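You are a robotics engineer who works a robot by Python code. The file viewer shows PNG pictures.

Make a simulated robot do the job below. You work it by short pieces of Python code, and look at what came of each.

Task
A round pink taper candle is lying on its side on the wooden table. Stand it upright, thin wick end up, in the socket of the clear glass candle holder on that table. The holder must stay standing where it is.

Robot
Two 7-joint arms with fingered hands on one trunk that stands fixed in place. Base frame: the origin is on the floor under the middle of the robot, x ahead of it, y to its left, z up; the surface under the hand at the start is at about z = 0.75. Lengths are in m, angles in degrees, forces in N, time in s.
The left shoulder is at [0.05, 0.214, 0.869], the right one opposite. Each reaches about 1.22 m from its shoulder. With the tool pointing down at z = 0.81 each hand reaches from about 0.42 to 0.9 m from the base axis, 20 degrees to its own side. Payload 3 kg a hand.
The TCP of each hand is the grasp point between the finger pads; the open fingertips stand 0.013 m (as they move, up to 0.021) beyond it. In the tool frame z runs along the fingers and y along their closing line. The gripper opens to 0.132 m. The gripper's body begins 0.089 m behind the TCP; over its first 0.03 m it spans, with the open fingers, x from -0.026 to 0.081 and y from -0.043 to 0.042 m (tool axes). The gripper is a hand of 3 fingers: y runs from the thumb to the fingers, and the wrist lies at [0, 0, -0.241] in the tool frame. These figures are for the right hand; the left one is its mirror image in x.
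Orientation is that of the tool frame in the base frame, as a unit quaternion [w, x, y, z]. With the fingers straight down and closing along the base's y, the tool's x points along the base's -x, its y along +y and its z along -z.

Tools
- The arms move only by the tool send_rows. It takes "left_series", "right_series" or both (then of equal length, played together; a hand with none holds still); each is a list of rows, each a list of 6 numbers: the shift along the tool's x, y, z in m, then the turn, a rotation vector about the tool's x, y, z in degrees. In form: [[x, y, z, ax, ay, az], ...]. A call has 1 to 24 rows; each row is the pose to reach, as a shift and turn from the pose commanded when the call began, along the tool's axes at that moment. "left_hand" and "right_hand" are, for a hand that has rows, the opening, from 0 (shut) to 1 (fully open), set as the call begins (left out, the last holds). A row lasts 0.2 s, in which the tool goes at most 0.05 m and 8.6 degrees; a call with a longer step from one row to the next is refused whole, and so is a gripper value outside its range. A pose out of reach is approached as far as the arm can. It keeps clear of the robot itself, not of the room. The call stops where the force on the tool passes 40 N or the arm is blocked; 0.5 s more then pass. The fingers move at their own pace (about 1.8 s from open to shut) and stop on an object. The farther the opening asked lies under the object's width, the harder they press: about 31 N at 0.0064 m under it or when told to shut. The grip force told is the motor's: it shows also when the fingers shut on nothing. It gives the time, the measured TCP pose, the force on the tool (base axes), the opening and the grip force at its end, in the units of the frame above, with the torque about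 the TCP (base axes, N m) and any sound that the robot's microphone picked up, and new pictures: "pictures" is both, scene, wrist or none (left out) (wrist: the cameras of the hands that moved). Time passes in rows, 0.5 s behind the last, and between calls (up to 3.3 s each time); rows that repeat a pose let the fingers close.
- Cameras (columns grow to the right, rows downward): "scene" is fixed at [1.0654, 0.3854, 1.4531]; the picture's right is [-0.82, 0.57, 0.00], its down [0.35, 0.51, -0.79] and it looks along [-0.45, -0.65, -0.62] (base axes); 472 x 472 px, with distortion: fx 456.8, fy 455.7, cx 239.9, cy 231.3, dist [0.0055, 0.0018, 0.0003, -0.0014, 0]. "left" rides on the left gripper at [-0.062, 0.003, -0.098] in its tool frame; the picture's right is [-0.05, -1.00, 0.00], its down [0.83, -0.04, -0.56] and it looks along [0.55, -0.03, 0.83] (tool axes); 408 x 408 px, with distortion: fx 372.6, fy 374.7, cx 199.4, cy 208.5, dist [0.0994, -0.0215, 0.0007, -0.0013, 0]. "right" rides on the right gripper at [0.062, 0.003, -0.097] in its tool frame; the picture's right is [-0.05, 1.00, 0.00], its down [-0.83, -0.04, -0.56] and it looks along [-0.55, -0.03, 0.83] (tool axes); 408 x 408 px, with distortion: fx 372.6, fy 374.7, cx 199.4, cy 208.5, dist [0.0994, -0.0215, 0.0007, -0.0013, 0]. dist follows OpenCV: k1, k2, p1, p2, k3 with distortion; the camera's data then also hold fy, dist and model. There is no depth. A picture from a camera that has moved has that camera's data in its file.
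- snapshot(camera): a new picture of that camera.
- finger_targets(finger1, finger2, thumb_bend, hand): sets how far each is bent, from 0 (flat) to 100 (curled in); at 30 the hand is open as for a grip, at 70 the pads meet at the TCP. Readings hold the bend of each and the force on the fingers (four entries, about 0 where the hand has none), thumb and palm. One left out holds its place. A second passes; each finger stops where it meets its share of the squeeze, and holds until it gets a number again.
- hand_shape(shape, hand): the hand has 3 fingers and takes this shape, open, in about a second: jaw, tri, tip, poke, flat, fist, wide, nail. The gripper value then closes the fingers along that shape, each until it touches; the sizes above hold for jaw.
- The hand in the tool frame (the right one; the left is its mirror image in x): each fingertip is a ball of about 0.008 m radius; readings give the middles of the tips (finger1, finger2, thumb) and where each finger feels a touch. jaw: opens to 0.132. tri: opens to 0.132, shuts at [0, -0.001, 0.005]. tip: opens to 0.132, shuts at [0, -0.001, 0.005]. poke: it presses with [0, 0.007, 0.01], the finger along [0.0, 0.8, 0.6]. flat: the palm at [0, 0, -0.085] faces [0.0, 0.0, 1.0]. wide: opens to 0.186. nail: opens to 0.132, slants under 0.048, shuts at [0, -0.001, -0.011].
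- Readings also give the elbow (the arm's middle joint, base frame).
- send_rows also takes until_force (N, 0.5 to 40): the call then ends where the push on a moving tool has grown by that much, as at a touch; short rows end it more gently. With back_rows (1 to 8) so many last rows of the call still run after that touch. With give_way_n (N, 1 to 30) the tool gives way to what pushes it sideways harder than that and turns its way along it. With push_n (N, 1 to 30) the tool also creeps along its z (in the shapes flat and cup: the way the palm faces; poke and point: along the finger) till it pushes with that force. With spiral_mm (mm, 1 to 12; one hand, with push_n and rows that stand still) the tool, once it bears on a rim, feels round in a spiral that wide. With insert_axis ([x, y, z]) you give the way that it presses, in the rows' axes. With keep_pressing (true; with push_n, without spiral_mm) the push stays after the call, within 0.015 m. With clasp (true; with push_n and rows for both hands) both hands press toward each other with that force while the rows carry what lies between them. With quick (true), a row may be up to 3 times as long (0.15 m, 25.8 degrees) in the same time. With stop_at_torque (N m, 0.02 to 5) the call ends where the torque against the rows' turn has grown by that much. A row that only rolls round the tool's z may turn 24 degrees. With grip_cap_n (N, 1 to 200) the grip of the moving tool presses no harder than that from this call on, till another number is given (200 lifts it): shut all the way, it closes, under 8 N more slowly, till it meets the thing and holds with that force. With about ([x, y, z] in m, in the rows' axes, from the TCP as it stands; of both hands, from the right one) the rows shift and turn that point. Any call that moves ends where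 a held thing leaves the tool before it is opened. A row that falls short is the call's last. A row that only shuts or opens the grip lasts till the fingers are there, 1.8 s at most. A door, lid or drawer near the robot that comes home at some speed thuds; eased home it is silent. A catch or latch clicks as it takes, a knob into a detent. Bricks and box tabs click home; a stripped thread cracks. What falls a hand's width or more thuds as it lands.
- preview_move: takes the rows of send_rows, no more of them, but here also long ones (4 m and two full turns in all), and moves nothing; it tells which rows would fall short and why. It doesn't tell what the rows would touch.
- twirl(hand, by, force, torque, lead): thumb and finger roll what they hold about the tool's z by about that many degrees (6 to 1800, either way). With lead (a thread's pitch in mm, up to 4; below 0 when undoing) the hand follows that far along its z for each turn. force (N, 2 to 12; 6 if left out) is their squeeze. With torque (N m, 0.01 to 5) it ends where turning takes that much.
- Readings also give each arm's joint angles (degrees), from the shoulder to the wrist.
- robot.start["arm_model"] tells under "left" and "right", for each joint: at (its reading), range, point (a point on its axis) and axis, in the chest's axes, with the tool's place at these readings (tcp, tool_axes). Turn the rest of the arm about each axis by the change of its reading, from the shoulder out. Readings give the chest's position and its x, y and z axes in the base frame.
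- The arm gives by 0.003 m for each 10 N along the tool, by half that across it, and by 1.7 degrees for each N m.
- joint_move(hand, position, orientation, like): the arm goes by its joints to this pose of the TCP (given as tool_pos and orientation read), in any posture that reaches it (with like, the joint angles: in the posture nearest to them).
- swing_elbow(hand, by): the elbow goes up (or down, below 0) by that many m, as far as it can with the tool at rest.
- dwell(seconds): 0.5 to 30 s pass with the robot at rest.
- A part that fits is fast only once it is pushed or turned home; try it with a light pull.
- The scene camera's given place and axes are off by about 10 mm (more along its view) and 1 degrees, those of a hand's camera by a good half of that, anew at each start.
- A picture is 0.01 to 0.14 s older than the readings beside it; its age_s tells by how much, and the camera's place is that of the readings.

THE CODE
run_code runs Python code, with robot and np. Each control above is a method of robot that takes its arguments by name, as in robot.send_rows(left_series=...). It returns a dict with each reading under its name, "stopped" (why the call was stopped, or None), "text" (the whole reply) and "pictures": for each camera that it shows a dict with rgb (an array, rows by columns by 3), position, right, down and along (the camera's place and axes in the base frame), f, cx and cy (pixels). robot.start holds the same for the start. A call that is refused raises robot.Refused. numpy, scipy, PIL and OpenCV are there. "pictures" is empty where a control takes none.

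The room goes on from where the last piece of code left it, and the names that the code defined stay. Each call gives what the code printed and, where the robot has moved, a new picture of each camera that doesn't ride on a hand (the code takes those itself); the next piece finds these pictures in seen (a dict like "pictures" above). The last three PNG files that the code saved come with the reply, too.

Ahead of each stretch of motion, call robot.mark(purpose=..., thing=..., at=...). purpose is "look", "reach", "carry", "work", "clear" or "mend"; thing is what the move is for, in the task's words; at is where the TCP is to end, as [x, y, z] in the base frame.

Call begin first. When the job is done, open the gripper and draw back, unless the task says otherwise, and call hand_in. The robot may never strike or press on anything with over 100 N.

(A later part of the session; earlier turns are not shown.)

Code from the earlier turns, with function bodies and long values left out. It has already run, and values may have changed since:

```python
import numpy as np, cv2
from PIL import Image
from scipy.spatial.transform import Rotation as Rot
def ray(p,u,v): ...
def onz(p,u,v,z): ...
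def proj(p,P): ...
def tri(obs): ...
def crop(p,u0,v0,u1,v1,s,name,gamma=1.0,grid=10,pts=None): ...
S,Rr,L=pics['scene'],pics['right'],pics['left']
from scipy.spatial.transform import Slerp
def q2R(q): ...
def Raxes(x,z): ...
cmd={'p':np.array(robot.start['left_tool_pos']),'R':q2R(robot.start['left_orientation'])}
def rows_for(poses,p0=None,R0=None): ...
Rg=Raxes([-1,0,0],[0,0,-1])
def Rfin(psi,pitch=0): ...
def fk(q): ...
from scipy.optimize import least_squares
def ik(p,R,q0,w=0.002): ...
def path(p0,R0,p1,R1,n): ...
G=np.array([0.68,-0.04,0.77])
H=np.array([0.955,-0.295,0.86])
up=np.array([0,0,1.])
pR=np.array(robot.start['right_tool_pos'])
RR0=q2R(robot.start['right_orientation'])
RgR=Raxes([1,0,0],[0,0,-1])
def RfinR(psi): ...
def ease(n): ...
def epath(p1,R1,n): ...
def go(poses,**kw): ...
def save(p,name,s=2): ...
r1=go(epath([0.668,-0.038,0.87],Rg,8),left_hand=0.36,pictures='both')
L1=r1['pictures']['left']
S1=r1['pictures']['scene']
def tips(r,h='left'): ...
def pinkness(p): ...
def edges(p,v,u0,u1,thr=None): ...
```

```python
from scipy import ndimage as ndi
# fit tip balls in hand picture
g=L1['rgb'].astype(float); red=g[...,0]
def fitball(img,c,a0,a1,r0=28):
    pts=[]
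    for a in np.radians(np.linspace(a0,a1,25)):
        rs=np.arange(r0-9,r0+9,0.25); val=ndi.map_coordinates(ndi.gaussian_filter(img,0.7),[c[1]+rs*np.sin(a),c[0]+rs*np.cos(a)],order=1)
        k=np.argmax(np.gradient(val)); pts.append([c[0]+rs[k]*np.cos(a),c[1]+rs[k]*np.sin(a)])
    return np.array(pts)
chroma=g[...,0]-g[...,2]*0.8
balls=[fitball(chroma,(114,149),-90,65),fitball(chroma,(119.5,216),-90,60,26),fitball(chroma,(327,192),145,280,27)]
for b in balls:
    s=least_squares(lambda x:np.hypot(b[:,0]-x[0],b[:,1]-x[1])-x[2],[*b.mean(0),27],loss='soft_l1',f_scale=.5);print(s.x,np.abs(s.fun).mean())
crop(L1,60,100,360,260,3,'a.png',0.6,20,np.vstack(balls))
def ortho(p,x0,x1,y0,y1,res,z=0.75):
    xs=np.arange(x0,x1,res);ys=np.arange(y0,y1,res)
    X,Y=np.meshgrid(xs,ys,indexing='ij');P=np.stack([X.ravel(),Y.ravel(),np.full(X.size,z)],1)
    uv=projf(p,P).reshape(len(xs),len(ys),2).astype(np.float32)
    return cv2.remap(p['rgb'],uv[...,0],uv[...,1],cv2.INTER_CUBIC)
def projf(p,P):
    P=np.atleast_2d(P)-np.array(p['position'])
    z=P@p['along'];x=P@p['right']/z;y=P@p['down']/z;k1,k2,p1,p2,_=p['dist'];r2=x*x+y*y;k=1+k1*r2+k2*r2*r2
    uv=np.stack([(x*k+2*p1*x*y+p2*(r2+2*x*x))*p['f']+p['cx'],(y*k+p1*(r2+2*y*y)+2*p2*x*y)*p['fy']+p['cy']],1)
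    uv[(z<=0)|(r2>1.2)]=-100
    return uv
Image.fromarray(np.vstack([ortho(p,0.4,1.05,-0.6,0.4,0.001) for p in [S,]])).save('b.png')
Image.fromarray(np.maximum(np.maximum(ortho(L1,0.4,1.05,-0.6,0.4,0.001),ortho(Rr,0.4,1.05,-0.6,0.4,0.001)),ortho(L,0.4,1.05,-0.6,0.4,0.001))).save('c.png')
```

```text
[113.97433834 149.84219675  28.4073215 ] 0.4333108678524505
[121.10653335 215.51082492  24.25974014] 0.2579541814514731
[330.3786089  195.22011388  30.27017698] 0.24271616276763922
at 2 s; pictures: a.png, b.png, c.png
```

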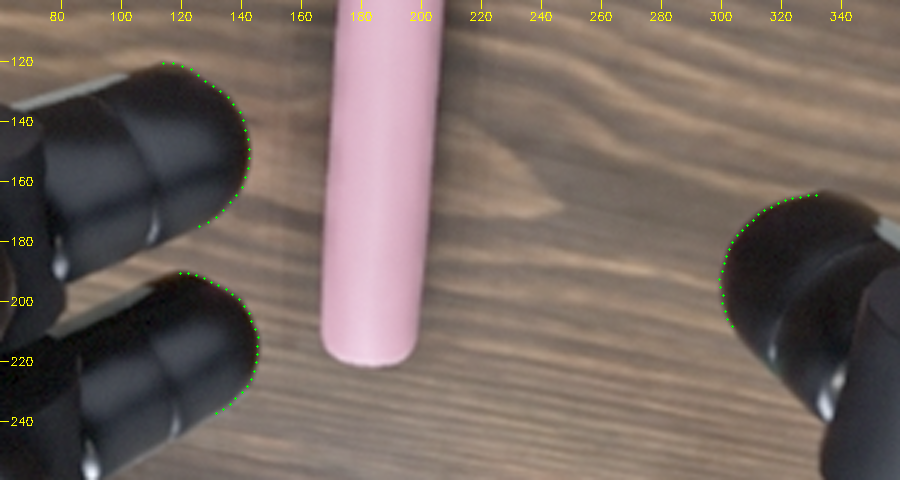

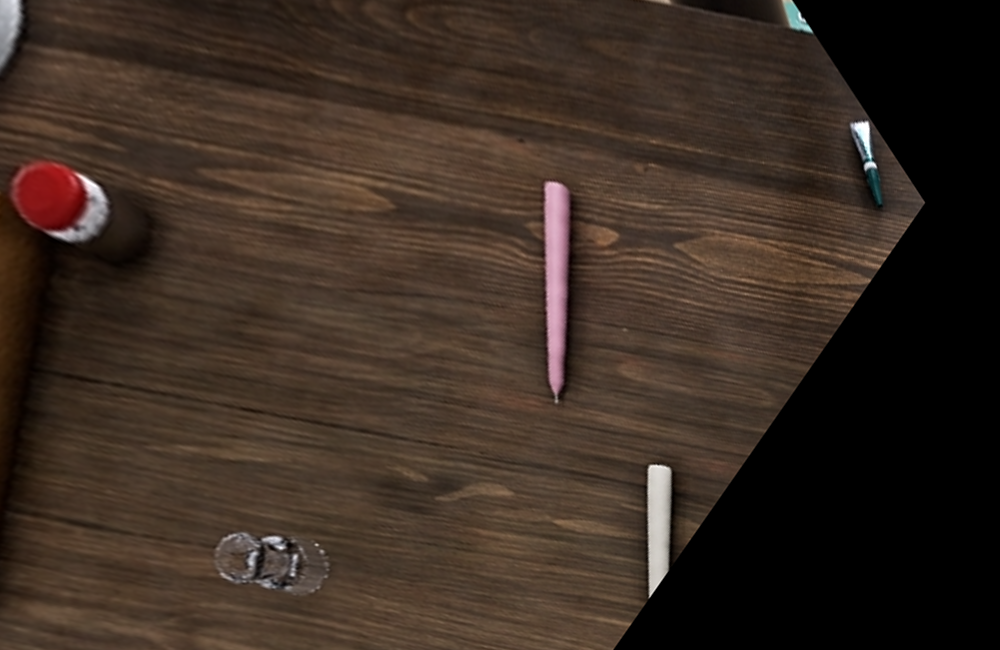

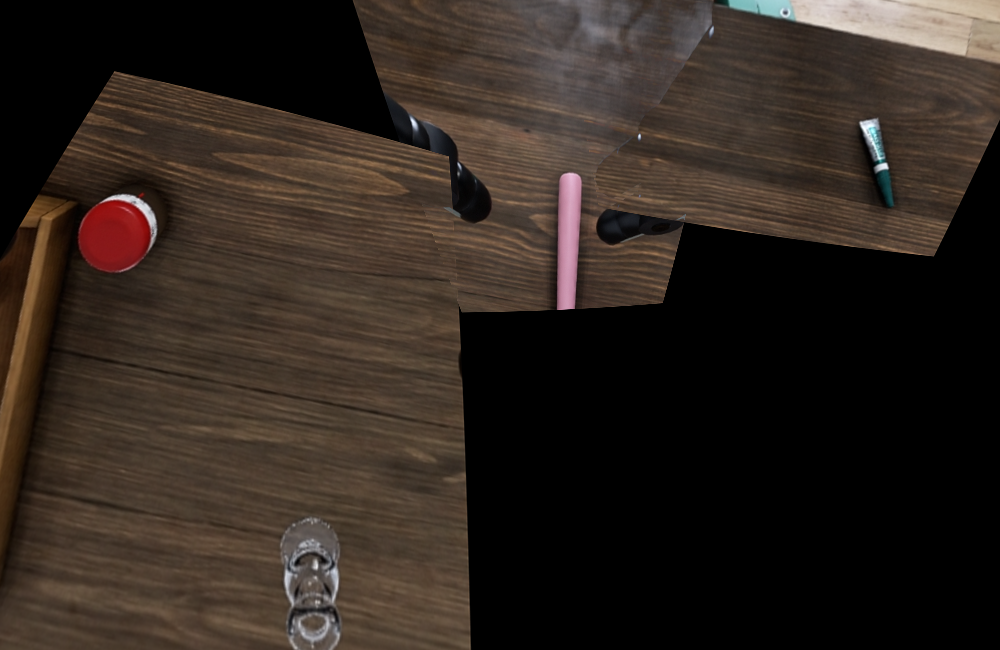

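```python
def corr(p,d):
    Rc=np.stack([p['right'],p['down'],p['along']],1)
    u,_,vt=np.linalg.svd(Rc);Rc=u@vt
    Rn=Rc@Rot.from_rotvec(np.radians(d[3:6])).as_matrix()
    q=dict(p);q['position']=np.array(p['position'])+Rc@(np.array(d[:3])*1e-3);q['right'],q['down'],q['along']=Rn.T
    return q
def rays(p,uv):
    K=np.array([[p['f'],0,p['cx']],[0,p['fy'],p['cy']],[0,0,1]])
    xy=cv2.undistortPoints(np.array(uv,float).reshape(-1,1,2),K,np.array(p['dist'],float))[:,0]
    d=xy[:,:1]*p['right']+xy[:,1:]*p['down']+p['along'];return d/np.linalg.norm(d,axis=1)[:,None]
def onzs(p,uv,z):
    d=rays(p,uv);return p['position']+d*((z-p['position'][2])/d[:,2])[:,None]
X0,X1,Y0,Y1=0.36,1.15,-0.6,0.4
def prep(p,z,sig=1.2):
    o=ortho(p,X0,X1,Y0,Y1,0.001,z).astype(np.float32)
    gr=o.mean(2)
    ok=(o[...,0]>o[...,2]*1.12)&(gr>18)&(gr<150)&(o[...,1]>0.55*o[...,0])&(o[...,1]>o[...,2])
    ok=ndi.binary_closing(ok,iterations=2); ok=ndi.binary_erosion(ok,iterations=3)
    lg=np.log(gr+8); hp=ndi.gaussian_filter(lg,sig)-ndi.gaussian_filter(lg,6)
    return hp.astype(np.float32),ok
def match(pa,pb,z,w=22,sr=22,step=20,minc=0.6,sig=1.2):
    A,oa=prep(pa,z,sig);B,ob=prep(pb,z,sig);out=[]
    for i in range(w+sr,A.shape[0]-w-sr,step):
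        for j in range(w+sr,A.shape[1]-w-sr,step):
            if oa[i-w:i+w+1,j-w:j+w+1].mean()<0.97 or not ob[i,j]:continue
            c=cv2.matchTemplate(B[i-w-sr:i+w+sr+1,j-w-sr:j+w+sr+1],A[i-w:i+w+1,j-w:j+w+1],cv2.TM_CCOEFF_NORMED)
            a,b=np.unravel_index(c.argmax(),c.shape)
            if c[a,b]<minc or min(a,b)<1 or max(a,b)>2*sr-1:continue
            if ob[i+a-sr-w:i+a-sr+w+1,j+b-sr-w:j+b-sr+w+1].mean()<0.97:continue
            gvec=np.array([c[a+1,b]-c[a-1,b],c[a,b+1]-c[a,b-1]])/2
            hxy=(c[a+1,b+1]-c[a+1,b-1]-c[a-1,b+1]+c[a-1,b-1])/4
            Hh=-np.array([[c[a+1,b]-2*c[a,b]+c[a-1,b],hxy],[hxy,c[a,b+1]-2*c[a,b]+c[a,b-1]]])
            ev,V=np.linalg.eigh(Hh)
            if ev[0]<=0:continue
            dd=np.linalg.solve(Hh,gvec)
            if np.abs(dd).max()>2:continue
            Pa=np.array([X0+i*.001,Y0+j*.001,z]);Pb=Pa+np.r_[(np.array([a-sr,b-sr])+dd)*.001,0]
            W=(V*np.sqrt(ev/ev[1])).T
            out.append((projf(pa,Pa)[0],projf(pb,Pb)[0],W,c[a,b],(Pb-Pa)[:2]*1000))
    return out
views={'S':(S,0),'L0':(L,1),'L1':(L1,1),'R0':(Rr,2)}
par=np.zeros(19);par[18]=750
def cam(n,x=None):
    x=par if x is None else x; p,k=views[n]; return corr(p,x[6*k:6*k+6])
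r0=robot.start
tipobs=[('L1',tips(r1)[0],(114,149.8),2.5),('L1',tips(r1)[1],(120.5,215.7),2.5),('L1',tips(r1)[2],(328.5,193.5),3),
        ('S',tips(r1)[0],(286.3,303.7),0.7),('S',tips(r1)[2],(268,278.7),0.7),('S',tips(r1,'right')[2],(228.2,117.7),0.7),('S',tips(r1,'right')[1],(253.2,148.3),0.7)]
def solve(M):
    def f(x):
        res=[x[:3]/8,x[3:6]/0.8,x[6:9]/4,x[9:12]/0.6,x[12:15]/4,x[15:18]/0.6,[(x[18]-750)/8]]
        for n,P,uv,s in tipobs: res.append((projf(cam(n,x),P)[0]-uv)/s)
        for (a,b),m in M.items():
            if not m: continue
            d=(onzs(cam(a,x),[k[0] for k in m],x[18]/1000)-onzs(cam(b,x),[k[1] for k in m],x[18]/1000))[:,:2]*1000
            res.append(np.einsum('nij,nj->ni',np.array([k[2] for k in m]),d).ravel()/1.0)
        return np.concatenate(res)
    s=least_squares(f,par,loss='soft_l1'); return s
pairs=[('S','L0'),('S','L1'),('S','R0'),('L0','L1')]
for it,sr in enumerate([24,8,4]):
    M={(a,b):match(cam(a),cam(b),par[18]/1000,sr=sr) for a,b in pairs}
    print({k:(len(m),np.median([x[4] for x in m],0).round(1) if m else None) for k,m in M.items()})
    s=solve(M);par=s.x;print(par.round(2),np.median(np.abs(s.fun)))
print(s.fun[19:33].round(1)); print(np.sqrt(np.diag(np.linalg.inv(s.jac.T@s.jac))).round(2))
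```

```text
{('S', 'L0'): (94, array([-5.3,  6.4])), ('S', 'L1'): (58, array([-11.8,   5.8])), ('S', 'R0'): (417, array([-19.2,  12.4])), ('L0', 'L1'): (0, None)}
[-2.860e+00 -2.730e+00  1.810e+00 -2.900e-01  1.100e+00  6.800e-01
 -4.150e+00  4.000e-01  3.910e+00  3.700e-01 -3.300e-01  5.100e-01
  1.600e-01  6.520e+00 -1.350e+00  2.300e-01 -1.000e-01  6.100e-01
  7.511e+02] 0.07341569988057581
{('S', 'L0'): (94, array([-0. , -0.1])), ('S', 'L1'): (53, array([-0.1, -0.4])), ('S', 'R0'): (408, array([0. , 0.2])), ('L0', 'L1'): (0, None)}
[-2.3800e+00 -3.0400e+00  1.3800e+00 -3.0000e-01  1.0700e+00  7.0000e-01
 -4.1400e+00  3.5000e-01  4.0600e+00  3.6000e-01 -3.4000e-01  4.7000e-01
 -5.0000e-02  6.2900e+00 -1.2100e+00  2.0000e-01 -1.1000e-01  6.1000e-01
  7.5094e+02] 0.05726813858095656
{('S', 'L0'): (88, array([ 0., -0.])), ('S', 'L1'): (53, array([-0.1, -0.4])), ('S', 'R0'): (401, array([0. , 0.1])), ('L0', 'L1'): (0, None)}
[-1.4900e+00 -2.8800e+00  1.1700e+00 -2.9000e-01  1.0200e+00  7.2000e-01
 -4.1900e+00  2.3000e-01  4.2800e+00  3.5000e-01 -3.3000e-01  4.6000e-01
 -4.0000e-01  6.1400e+00 -1.1700e+00  1.8000e-01 -1.3000e-01  5.9000e-01
  7.5081e+02] 0.049083915795696695
[-0.1 -0.3  0.5  1.2 -1.1 -0.5 -0.4 -0.6  0.4  1.   0.2 -0.5 -0.4 -0.1]
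[2.34 1.61 1.89 0.09 0.15 0.1  0.83 0.65 1.41 0.14 0.23 0.13 1.37 1.46
 1.06 0.07 0.11 0.13 1.31]
at 2 s; pictures: none, as the robot has not moved
```

```python
np.set_printoptions(suppress=True,precision=4,linewidth=150)
cS,cL1,cR=cam('S'),cam('L1'),cam('R0');zt=par[18]/1000
mids=[]
for v in [5,40,80,120,160,200]:
    a,b=edges(L1,v,155,230)
    A,B=onz(cL1,a,v,zt+.01),onz(cL1,b,v,zt+.01);mids.append((A+B)/2)
    print(v,((A+B)/2).round(4),np.linalg.norm(A-B).round(4))
mids=np.array(mids);k=np.polyfit(mids[:,0],mids[:,1],1);print('yaw',np.degrees(np.arctan(k[0])),np.polyval(k,0.668))
print('base',onz(cS,312.8,313,zt+.011),onz(cL1,183,221.5,zt+.011+0.011*0.82),'tip',onz(cS,227.5,362,zt+.007),onz(cS,223.5,364.3,zt+.007))
print('top',tri([(cS,79.5,296),(cR,301.3,354.5)]))
print('base',tri([(cS,85.8,315),(cR,293,323)]))
```

```text
5 [ 0.7066 -0.0302  0.7608] 0.0166
40 [ 0.6919 -0.0294  0.7608] 0.0173
80 [ 0.673  -0.0286  0.7608] 0.0181
120 [ 0.6514 -0.0275  0.7608] 0.0191
160 [ 0.6268 -0.0263  0.7608] 0.0202
200 [ 0.5986 -0.025   0.7608] 0.0207
yaw -2.74060626467211 -0.02831583458977848
base [ 0.5873 -0.0248  0.7618] [ 0.5889 -0.0256  0.7708] tip [ 0.7888 -0.0325  0.7578] [ 0.7974 -0.0328  0.7578]
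top (array([ 0.9521, -0.2955,  0.806 ]), [array([0.3288, 0.2524]), array([-0.266 ,  0.5366])])
base (array([ 0.9522, -0.2944,  0.7531]), [array([-0.1221, -0.0844]), array([ 0.0956, -0.177 ])])
at 2 s; pictures: none, as the robot has not moved
```

```python
Rg2=Rot.from_euler('z',-2.6,degrees=True)*Rg
robot.mark(purpose='reach',thing='pink taper candle',at=[0.661,-0.028,0.766])
r2=go(epath([0.661,-0.0278,0.776],Rg2,5),pictures='both')
L2=r2['pictures']['left'];views['L2']=(L2,1)
save(L2,'a.png')
M2=match(cam('L1'),cam('L2'),zt,sr=5,w=12,step=8)
print(len(M2),np.median([m[4] for m in M2],0) if M2 else None)
for v in [5,40,80,120,200,260,300]:
    try:
        a,b=edges(L2,v,150,280)
        A,B=onz(cam('L2'),a,v,zt+.0095),onz(cam('L2'),b,v,zt+.0095)
        print(v,a,b,((A+B)/2).round(4),np.linalg.norm(A-B).round(4))
    except Exception as e: print(v,e)
```

```text
clock: 3.6
left_tool_pos: [0.6602, -0.0271, 0.7755]
left_orientation: [-0.001, 0.021, 1.0, 0.0]
left_contact_force: [0.5, -0.6, -0.1]
left_moment: [0.01, 0.02, 0.0]
left_opening: 0.0472
left_finger_force: 0.1
left_shape: jaw
left_bend: [56.0, 56.0, 56.0]
left_finger forces: [0.1, 0.0, 0.0, 0.0, 0.0, 0.0]
left_fingertips: [[-0.0119, 0.0321, 0.0046], [0.012, 0.032, 0.0051], [-0.0005, -0.0329, 0.0039]]
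left_joint angles: [-8.3, 17.7, -11.6, 17.0, 16.3, 19.3, 106.0]
left_elbow: [0.4773, 0.0317, 1.2252]
left joints allow a turn about the tool's z of: [280.0, -60.0]
61 [ 0.0095 -0.1023]
5 198.59305555555557 263.13805031446543 [ 0.7083 -0.0308  0.7603] 0.0165
40 196.48643410852713 259.2887596899225 [ 0.7004 -0.0304  0.7603] 0.0169
80 194.08095238095237 255.536 [ 0.6901 -0.03    0.7603] 0.0175
120 192.51351351351352 250.8 [ 0.6785 -0.0294  0.7603] 0.0177
200 189.221875 242.2141768292683 [ 0.65   -0.0283  0.7603] 0.0184
260 184.54727272727274 237.01907894736843 [ 0.6227 -0.027   0.7603] 0.0203
300 182.55133333333333 232.40726495726497 [ 0.6009 -0.0259  0.7603] 0.0208
at 4 s; pictures: scene, a.png
```

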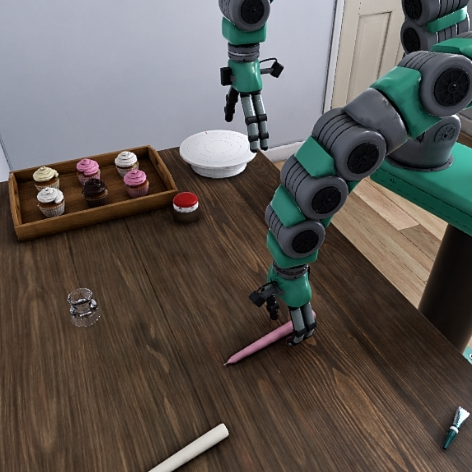

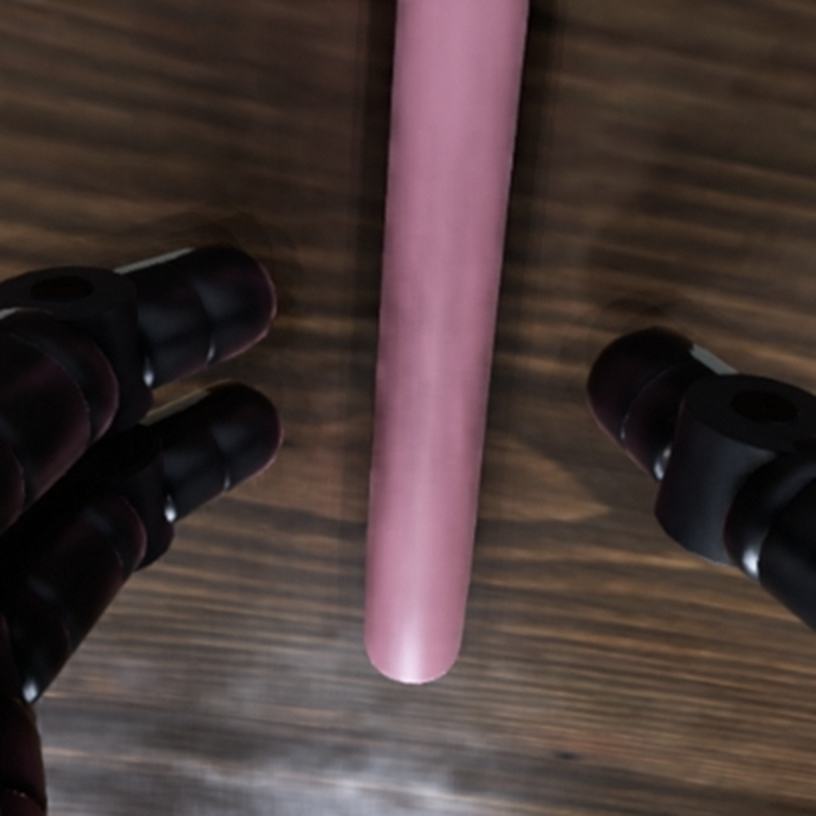

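```python
r=go(path(cmd['p'],cmd['R'],np.array([0.661,-0.0288,0.7655]),Rg2,3),until_force=3)
r3=go([(cmd['p'],cmd['R'])],left_hand=0.0,grip_cap_n=15,pictures='both')
L3=r3['pictures']['left'];views['L3']=(L3,1)
save(L3,'a.png')
```

```text
clock: 4.7
left_tool_pos: [0.6602, -0.0283, 0.7665]
left_orientation: [-0.001, 0.021, 1.0, 0.0]
left_contact_force: [0.0, -0.2, 0.9]
left_moment: [-0.02, -0.01, 0.02]
left_opening: 0.0472
left_finger_force: 0.1
left_shape: jaw
left_bend: [56.0, 56.0, 56.0]
left_finger forces: [0.0, 0.0, 0.1, 0.0, 0.0, 0.0]
left_fingertips: [[-0.0119, 0.0321, 0.0046], [0.012, 0.032, 0.0051], [-0.0005, -0.0329, 0.0039]]
left_joint angles: [-8.4, 17.9, -11.7, 17.1, 16.3, 19.0, 106.1]
left_elbow: [0.4811, 0.0327, 1.2155]
left joints allow a turn about the tool's z of: [280.0, -60.0]
clock: 6.8
left_tool_pos: [0.6601, -0.0283, 0.7665]
left_orientation: [-0.001, 0.021, 1.0, 0.0]
left_contact_force: [0.0, -1.2, -0.6]
left_mean force: [-0.04, -0.07, 0.25]
left_moment: [0.01, 0.0, 0.05]
left_opening: 0.0134
left_finger_force: 15.3
left_shape: jaw
left_bend: [66.0, 66.0, 66.0]
left_finger forces: [6.6, 6.8, 0.1, 0.0, 13.3, 0.0]
left_fingertips: [[-0.0117, 0.0149, 0.0054], [0.0118, 0.0163, 0.0045], [0.0005, -0.0156, 0.0039]]
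left_touch: [[-0.0111, 0.0088, 0.0063], [0.0119, 0.0098, 0.0056], [0.0002, -0.0091, 0.0058]]
left_joint angles: [-8.4, 17.9, -11.7, 17.1, 16.3, 19.0, 106.0]
left_elbow: [0.4811, 0.0327, 1.2155]
left joints allow a turn about the tool's z of: [280.0, -60.0]
at 7 s; pictures: scene, a.png
```

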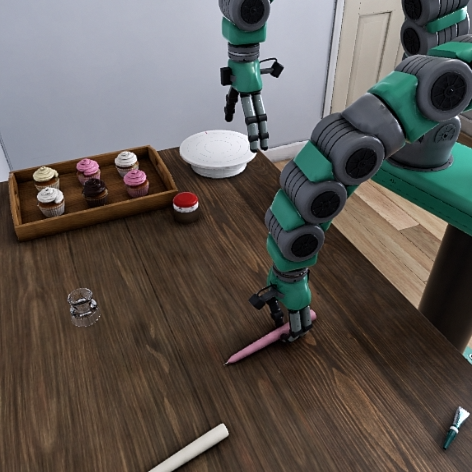

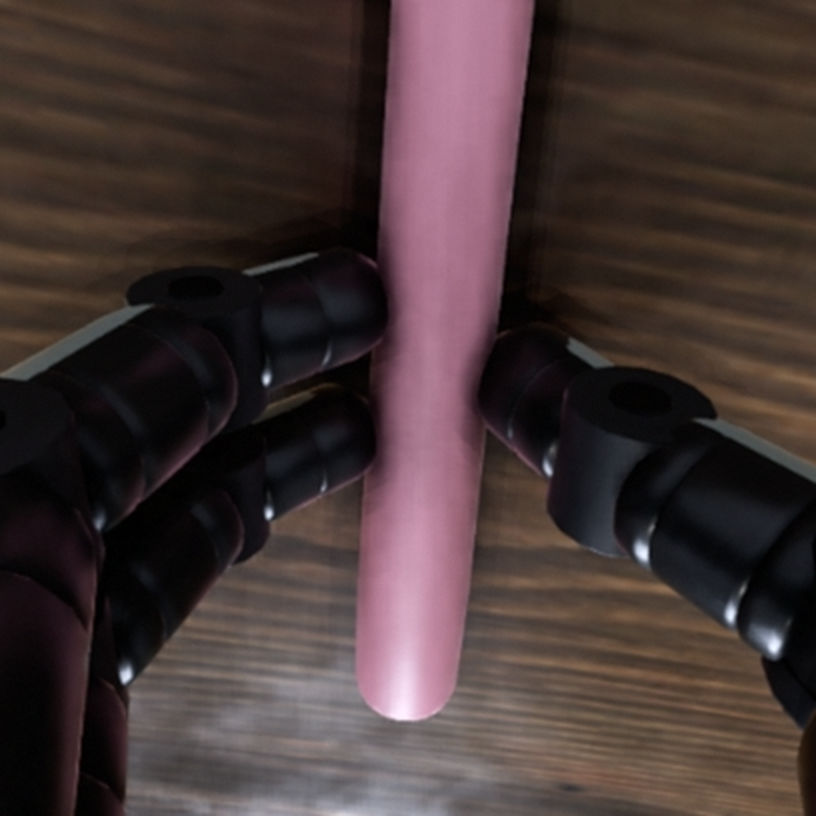

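```python
robot.mark(purpose='carry',thing='pink taper candle',at=[0.952,-0.295,0.905])
p0=cmd['p'].copy()
r4=go([(p0+np.array([0,0,h]),Rg2) for h in [0.005,0.015,0.03,0.045]],pictures='both')
L4=r4['pictures']['left'];views['L4']=(L4,1);S4=r4['pictures']['scene']
save(L4,'a.png');crop(S4,200,260,340,390,6,'b.png',0.8)
for v in [5,60,260,300,330]: print(v,edges(L3,v,165,285),edges(L4,v,165,285))
```

```text
clock: 8.1
left_tool_pos: [0.661, -0.0293, 0.794]
left_orientation: [0.001, 0.021, 1.0, 0.0]
left_contact_force: [0.5, 0.6, -1.0]
left_moment: [-0.01, 0.0, -0.03]
left_opening: 0.0
left_finger_force: 4.7
left_shape: jaw
left_bend: [70.0, 70.0, 70.0]
left_finger forces: [0.1, 0.0, 0.0, 0.0, 0.0, 0.0]
left_fingertips: [[-0.0121, 0.0068, 0.0054], [0.0121, 0.0067, 0.005], [0.0005, -0.0066, 0.0041]]
left_joint angles: [-8.5, 17.1, -11.5, 16.9, 16.4, 19.9, 106.0]
left_elbow: [0.4725, 0.0337, 1.2372]
left joints allow a turn about the tool's z of: [280.0, -60.0]
stopped in row 4 (left hand): the held thing left the tool; the commanded pose is now the measured one
5 (np.float64(195.59351851851852), np.float64(265.8298387096774)) (np.float64(197.01847133757963), np.float64(253.01489361702127))
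60 (np.float64(192.34357142857144), np.float64(259.4418269230769)) (np.float64(194.0951086956522), np.float64(248.4671052631579))
260 (np.float64(180.77835051546393), np.float64(237.01388888888889)) (np.float64(183.00625), np.float64(230.80058139534884))
300 (np.float64(178.26011904761904), np.float64(232.65225)) (np.float64(185.983), np.float64(223.71176470588236))
330 (np.float64(176.85856481481483), np.float64(228.8515277777778)) (np.float64(202.93749999999972), np.float64(281.70833333333337))
at 8 s; pictures: scene, a.png, b.png
```

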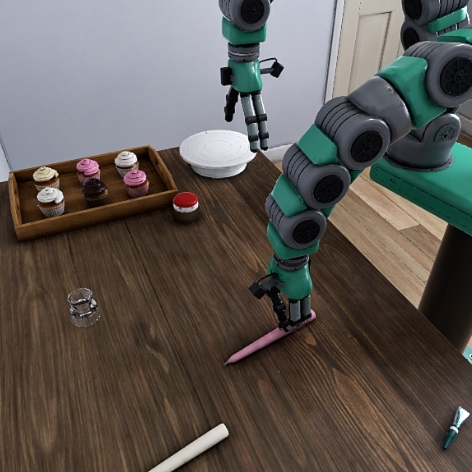

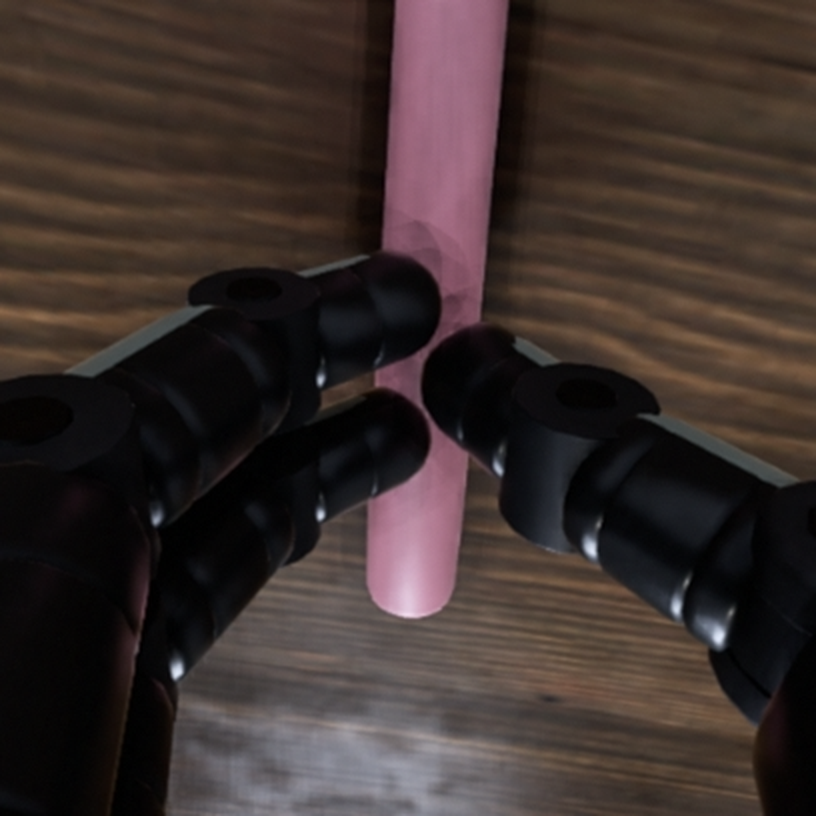

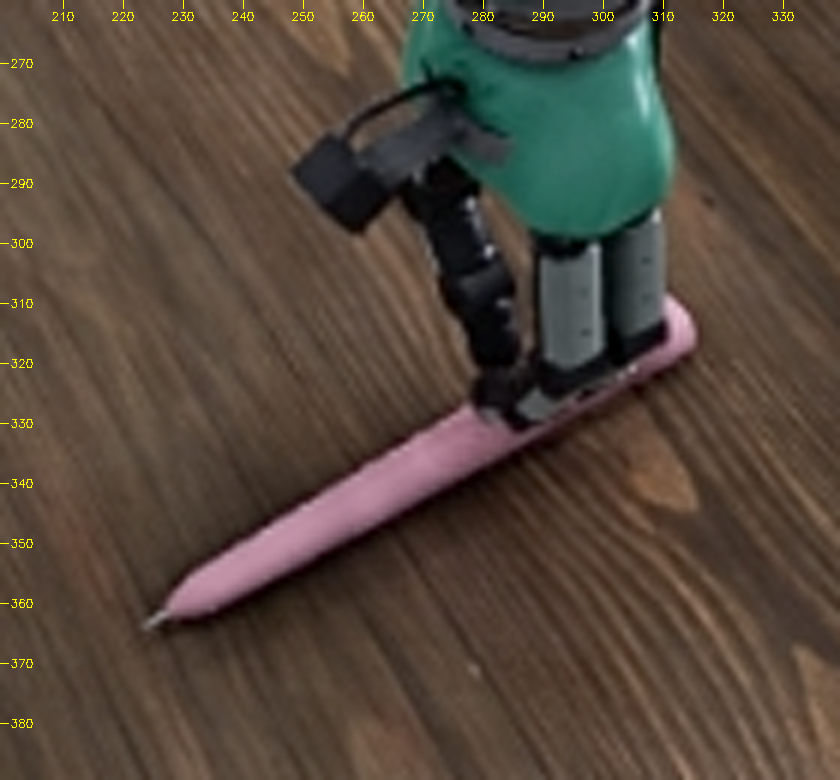

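```python
mids=[]
for v in [5,30,60,90,250,270,285]:
    a,b=edges(L4,v,165,285)
    A,B=onz(cam('L4'),a,v,zt+.0095),onz(cam('L4'),b,v,zt+.0095);mids.append((A+B)/2)
    print(v,((A+B)/2).round(4),np.linalg.norm(A-B).round(4))
mids=np.array(mids);k=np.polyfit(mids[:,0],mids[:,1],1);print('yaw',np.degrees(np.arctan(k[0])),np.polyval(k,0.663))
print('base end',onz(cam('L4'),205,308.5,zt+.018),onz(cam('L2'),206,341.5,zt+.018))
# finger geometry in the tool frame, from picture L3
c=cam('L3');Rt=q2R(r3['left_orientation']);pt=np.array(r3['left_tool_pos'])
def ontoolx(u,v,x):
    o=Rt.inv().apply(c['position']-pt);d=Rt.inv().apply(ray(c,u,v));return o+d*(x-o[0])/d[0]
print('f1 joint',ontoolx(98,143.5,-0.022),'thumb joint',ontoolx(320,199,-0.011))
```

```text
5 [ 0.7081 -0.0316  0.7603] 0.0167
30 [ 0.7016 -0.0313  0.7603] 0.0171
60 [ 0.6931 -0.031   0.7603] 0.0176
90 [ 0.6837 -0.0305  0.7603] 0.018
250 [ 0.614  -0.0275  0.7603] 0.0217
270 [ 0.6022 -0.0271  0.7603] 0.0214
285 [ 0.5928 -0.0266  0.7603] 0.0212
yaw -2.4553838817120752 -0.029646157361043715
base end [ 0.5865 -0.0265  0.7688] [ 0.5856 -0.0253  0.7688]
f1 joint [-0.022   0.0303 -0.0111] thumb joint [-0.011  -0.0248 -0.0147]
at 8 s; pictures: none, as the robot has not moved
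```

```python
robot.mark(purpose='mend',thing='pink taper candle',at=[0.663,-0.0296,0.763])
Rg3=Rot.from_euler('z',-2.5,degrees=True)*Rg
zs=[0.793,0.790,0.785,0.780,0.775,0.771,0.768,0.766,0.7645,0.763,0.762,0.761,0.760,0.759]
p0=cmd['p'].copy()
poses=[]
for i,z in enumerate(zs):
    s=min(1,(i+1)/4); xy=p0[:2]*(1-s)+s*np.array([0.6635,-0.0298]); poses.append((np.r_[xy,z],Rg3))
r5=go(poses,left_hand=0.27,until_force=2.5,pictures='wrist')
L5=r5['pictures']['left'];views['L5']=(L5,1);save(L5,'a.png')
```

```text
clock: 10.8
left_tool_pos: [0.662, -0.0303, 0.7656]
left_orientation: [0.001, 0.021, 1.0, 0.0]
left_contact_force: [-0.8, 0.1, 1.1]
left_moment: [0.0, 0.02, 0.0]
left_opening: 0.0346
left_finger_force: 0.0
left_shape: jaw
left_bend: [59.0, 59.0, 59.0]
left_finger forces: [0.7, 0.0, 0.0, 0.0, 0.0, 0.1]
left_fingertips: [[-0.0116, 0.0257, 0.0058], [0.0121, 0.025, 0.0044], [0.0001, -0.0274, 0.0046]]
left_touch: [[-0.0113, 0.0248, 0.0154], -, -]
left_joint angles: [-8.3, 18.0, -11.7, 16.9, 16.1, 18.9, 106.3]
left_elbow: [0.4818, 0.031, 1.2125]
left joints allow a turn about the tool's z of: [280.0, -60.0]
stopped in row 11 (left hand): the force on the tool changed by as much as was asked; the commanded pose now lies on the row's line, as far along as the tool got
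at 11 s; pictures: scene, a.png
```

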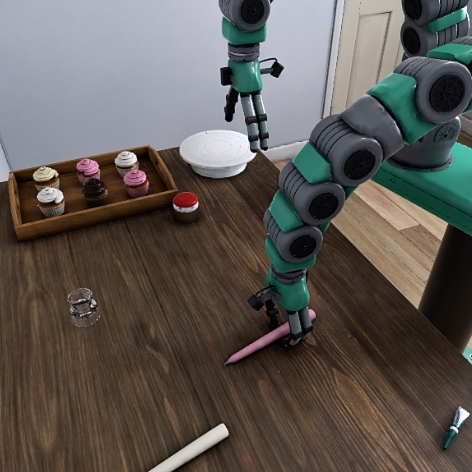

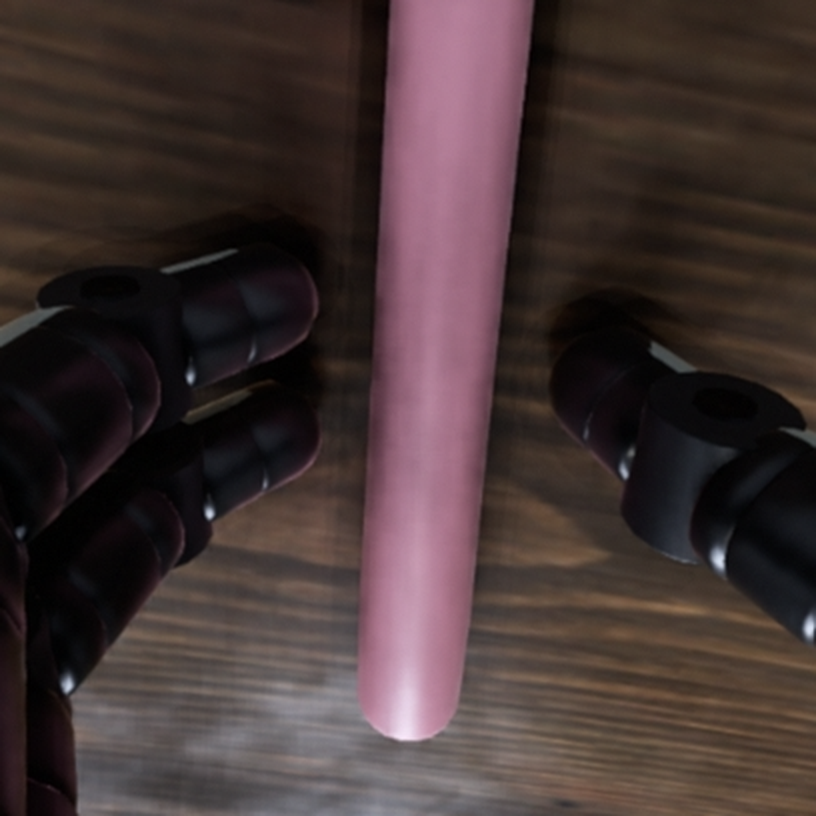

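```python
def sync(r):
    cmd['p'],cmd['R']=np.array(r['left_tool_pos']),q2R(r['left_orientation'])
r=go([(cmd['p'],cmd['R'])]*3,push_n=3);sync(r)
r6=go([(cmd['p'],cmd['R'])]*2,left_hand=0.0,grip_cap_n=6,push_n=3,pictures='wrist');sync(r6)
L6=r6['pictures']['left'];views['L6']=(L6,1);save(L6,'a.png')
```

```text
clock: 11.6
left_tool_pos: [0.6632, -0.0303, 0.7647]
left_orientation: [0.001, 0.021, 1.0, 0.0]
left_contact_force: [-0.1, 1.2, 2.5]
left_mean force: [0.37, -0.27, 2.07]
left_moment: [0.06, 0.01, 0.01]
left_opening: 0.0346
left_finger_force: 0.0
left_shape: jaw
left_bend: [59.0, 60.0, 59.0]
left_finger forces: [2.2, 0.6, 0.2, 0.0, 0.0, 0.1]
left_fingertips: [[-0.0116, 0.0257, 0.0058], [0.0121, 0.025, 0.0044], [0.0001, -0.0274, 0.0046]]
left_touch: [[-0.0111, 0.0245, 0.0147], [0.0132, 0.0248, 0.0149], -]
left_joint angles: [-8.2, 18.1, -11.8, 16.9, 16.1, 19.0, 106.5]
left_elbow: [0.4813, 0.0323, 1.2138]
left joints allow a turn about the tool's z of: [280.0, -60.0]
clock: 12.9
left_tool_pos: [0.6634, -0.0301, 0.7646]
left_orientation: [0.001, 0.021, 1.0, 0.0]
left_contact_force: [0.8, -1.1, 2.5]
left_mean force: [-0.11, 0.4, 3.27]
left_moment: [0.0, 0.0, -0.01]
left_opening: 0.0157
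left_finger_force: 6.0
left_shape: jaw
left_bend: [65.0, 65.0, 65.0]
left_finger forces: [1.0, 1.6, 0.0, 0.0, 5.0, 0.0]
left_fingertips: [[-0.0117, 0.0159, 0.0037], [0.012, 0.0157, 0.0058], [-0.0008, -0.0178, 0.004]]
left_touch: [[-0.0111, 0.0089, 0.0047], [0.0119, 0.0097, 0.0078], [0.0017, -0.0142, 0.009]]
left_joint angles: [-8.2, 18.1, -11.7, 16.9, 16.1, 19.0, 106.3]
left_elbow: [0.4813, 0.0323, 1.2138]
left joints allow a turn about the tool's z of: [280.0, -60.0]
at 13 s; pictures: scene, a.png
```

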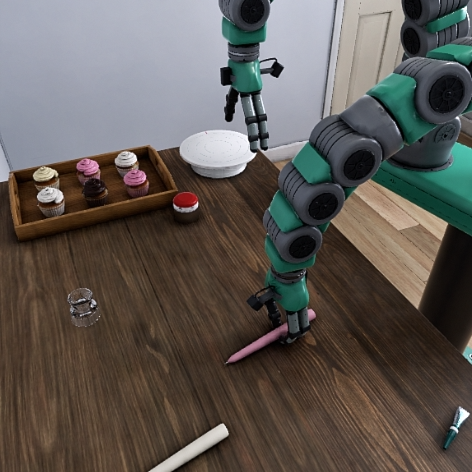

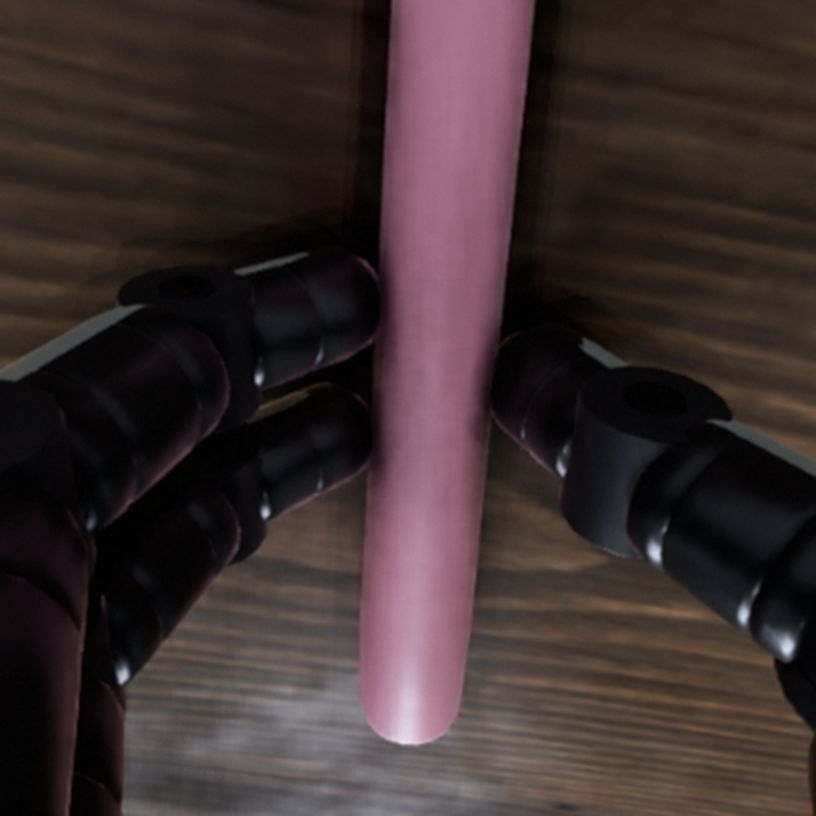

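```python
robot.mark(purpose='carry',thing='pink taper candle',at=[0.952,-0.295,0.905])
p0=cmd['p'].copy()
r7=go([(p0+np.array([0,0,h]),cmd['R']) for h in [0.002,0.005,0.010,0.016,0.022]],pictures='both')
L7=r7['pictures']['left'];views['L7']=(L7,1);S7=r7['pictures']['scene']
save(L7,'a.png');crop(S7,200,260,340,390,6,'b.png',0.8)
for v in [5,60,260,300,330]: print(v,np.round(edges(L6,v,165,285),1),np.round(edges(L7,v,165,285),1))
```

```text
clock: 14.3
left_tool_pos: [0.663, -0.0297, 0.7866]
left_orientation: [0.002, 0.021, 1.0, -0.001]
left_contact_force: [0.0, -0.4, -1.2]
left_moment: [0.0, 0.04, 0.0]
left_opening: 0.0151
left_finger_force: 5.9
left_shape: jaw
left_bend: [65.0, 65.0, 66.0]
left_finger forces: [2.6, 2.9, 0.0, 0.1, 5.5, 0.0]
left_fingertips: [[-0.0117, 0.0159, 0.0037], [0.012, 0.0157, 0.0058], [0.0002, -0.0154, 0.0035]]
left_touch: [[-0.0109, 0.0086, 0.0056], [0.0115, 0.009, 0.0046], [0.0001, -0.0085, 0.003]]
left_joint angles: [-8.3, 17.4, -11.6, 16.8, 16.2, 19.7, 106.2]
left_elbow: [0.4755, 0.0313, 1.2281]
left joints allow a turn about the tool's z of: [280.0, -60.0]
5 [195.6 266.1] [192.3 263.6]
60 [192.5 260.5] [190.3 258.4]
260 [183.2 238.4] [181.5 238.8]
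300 [180.6 235.4] [179.4 236.2]
330 [179.  232.2] [178.7 233. ]
at 14 s; pictures: scene, a.png, b.png
```

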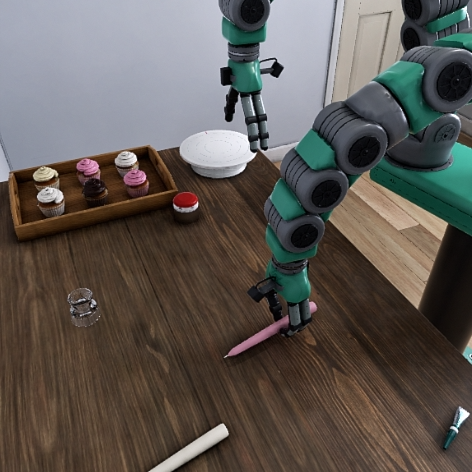

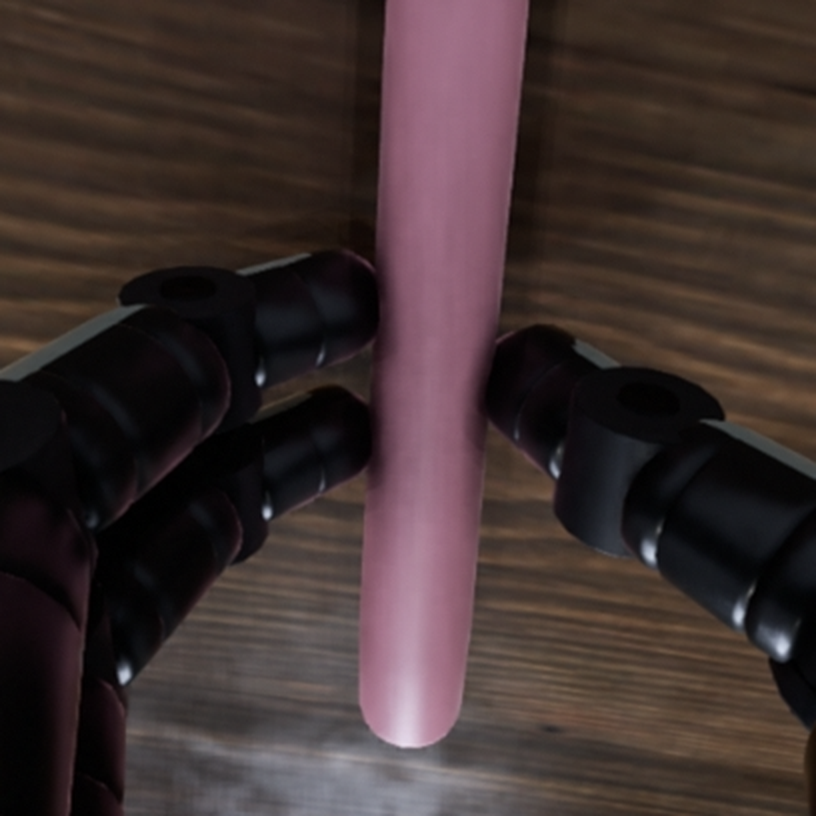

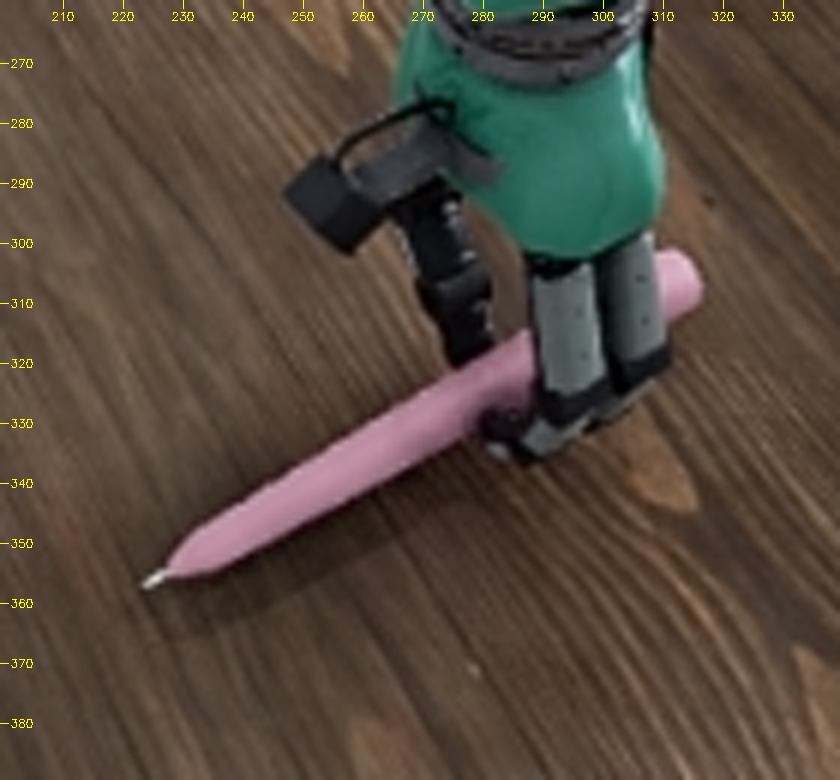

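```python
r=robot.dwell(seconds=2)
print(r['left_opening'],r['left_touch'],r['left_finger forces'],r['left_mean force'],r['clock'])
r8=robot.snapshot(camera='left');L8=r8['pictures']['left']
for v in [5,60,260,300,330]: print(v,np.round(edges(L7,v,165,285),1),np.round(edges(L8,v,165,285),1))
def endv(p,u,v0,v1):
    a=pinkness(p)[v0:v1,u-2:u+3].mean(1);g=np.gradient(ndi.gaussian_filter1d(a,0.7));k=g.argmin();return v0+k+0.5*(g[k-1]-g[k+1])/(g[k-1]-2*g[k]+g[k+1])
print([endv(p,205,355,390) for p in (L6,L7,L8)])
def carry(p1,R1,n=20):
    p0=cmd['p'];sl=Slerp([0,1],Rot.concatenate([cmd['R'],R1]));out=[]
    for s in ease(n):
        sz=1-(1-s)**2.6; sx=s**1.15
        out.append((np.r_[p0[:2]+(p1[:2]-p0[:2])*sx,p0[2]+(p1[2]-p0[2])*sz],sl(s)))
    return out
PH=np.array([0.952,-0.295,0.806])
a=np.radians(-30);zd=np.array([np.cos(a),np.sin(a),0])
p1=PH-0.015*zd+np.array([0,0,0.078+0.035])
cp=carry(p1,Rfin(-30))
for p,R in cp: print(p.round(3),(p+R.apply([0.078,0,0.005])).round(3))
print(robot.preview_move(left_series=rows_for(cp+[(PH+[0,0,0.09],Rfin(-30)),(PH+[0,0,0.04],Rfin(-30))]))['text'])
```

```text
0.0151 [[-0.0106, 0.0083, 0.0046], [0.012, 0.01, 0.0051], [-0.0006, -0.0091, 0.0045]] [2.6, 2.9, 0.0, 0.0, 5.6, 0.0] [-0.07, 0.07, -0.21] 16.3
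5 [192.3 263.6] [192.3 263.6]
60 [190.3 258.4] [190.2 258.4]
260 [181.5 238.8] [181.5 238.7]
300 [179.4 236.2] [179.4 236.2]
330 [178.7 233. ] [178.7 233.2]
[np.float64(371.96015600542785), np.float64(373.24790860528157), np.float64(373.2906893233718)]
[ 0.667 -0.033  0.794] [ 0.589 -0.029  0.786]
[ 0.672 -0.038  0.803] [ 0.595 -0.034  0.792]
[ 0.68  -0.046  0.815] [ 0.604 -0.04   0.799]
[ 0.69  -0.055  0.827] [ 0.615 -0.049  0.807]
[ 0.702 -0.067  0.841] [ 0.629 -0.059  0.814]
[ 0.717 -0.08   0.854] [ 0.646 -0.072  0.821]
[ 0.732 -0.095  0.867] [ 0.666 -0.086  0.827]
[ 0.75  -0.111  0.878] [ 0.687 -0.102  0.832]
[ 0.768 -0.128  0.889] [ 0.711 -0.119  0.836]
[ 0.788 -0.146  0.897] [ 0.736 -0.137  0.839]
[ 0.807 -0.165  0.904] [ 0.763 -0.156  0.84 ]
[ 0.827 -0.183  0.909] [ 0.789 -0.176  0.841]
[ 0.846 -0.201  0.913] [ 0.816 -0.195  0.842]
[ 0.865 -0.218  0.916] [ 0.841 -0.213  0.841]
[ 0.882 -0.234  0.917] [ 0.865 -0.231  0.841]
[ 0.898 -0.249  0.918] [ 0.886 -0.247  0.841]
[ 0.911 -0.262  0.919] [ 0.905 -0.261  0.841]
[ 0.923 -0.272  0.919] [ 0.921 -0.273  0.841]
[ 0.932 -0.281  0.919] [ 0.934 -0.283  0.841]
[ 0.939 -0.288  0.919] [ 0.943 -0.29   0.841]
every row is in reach
left fingertips at the last pose, as now bent (base frame): [[0.964, -0.284, 0.856], [0.964, -0.284, 0.832], [0.947, -0.311, 0.845]]
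at 16 s; pictures: scene
```

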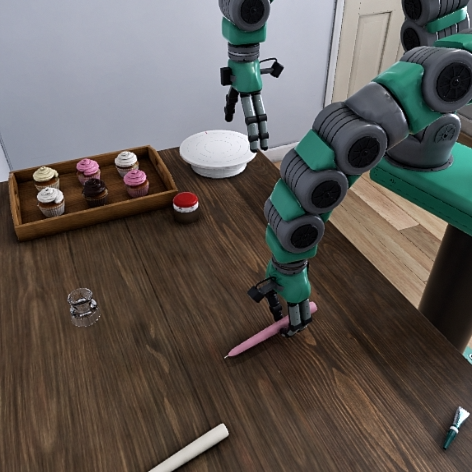

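```python
yd=np.array([-zd[1],zd[0],0])
p1=PH-0.035*zd+0.035*yd+np.array([0,0,0.078+0.03])
cp=carry(p1,Rfin(-30),20)
robot.mark(purpose='carry',thing='pink taper candle',at=list(map(float,p1.round(3))))
r9=go(cp,pictures='both')
L9=r9['pictures']['left'];views['L9']=(L9,1);S9=r9['pictures']['scene']
R9=robot.snapshot(camera='right')['pictures']['right']
save(L9,'a.png');crop(S9,20,150,200,340,5,'b.png',0.8);save(R9,'c.png')
```

```text
clock: 20.8
left_tool_pos: [0.9382, -0.247, 0.913]
left_orientation: [0.682, 0.185, 0.683, -0.183]
left_contact_force: [-0.1, 0.1, -0.2]
left_moment: [0.02, 0.0, 0.0]
left_opening: 0.0151
left_finger_force: 5.9
left_shape: jaw
left_bend: [65.0, 65.0, 66.0]
left_finger forces: [2.6, 3.0, 0.0, 0.1, 5.5, 0.1]
left_fingertips: [[-0.0117, 0.0159, 0.0037], [0.012, 0.0157, 0.0058], [0.0002, -0.0154, 0.0035]]
left_touch: [[-0.0108, 0.0086, 0.0047], [0.0116, 0.0098, 0.0049], [-0.0001, -0.0091, 0.0046]]
left_joint angles: [-31.2, 25.0, 4.2, 15.1, -9.8, -15.1, 94.6]
left_elbow: [0.5167, -0.019, 1.072]
left joints allow a turn about the tool's z of: [330.0, -80.0]
at 21 s; pictures: scene, a.png, b.png, c.png
```

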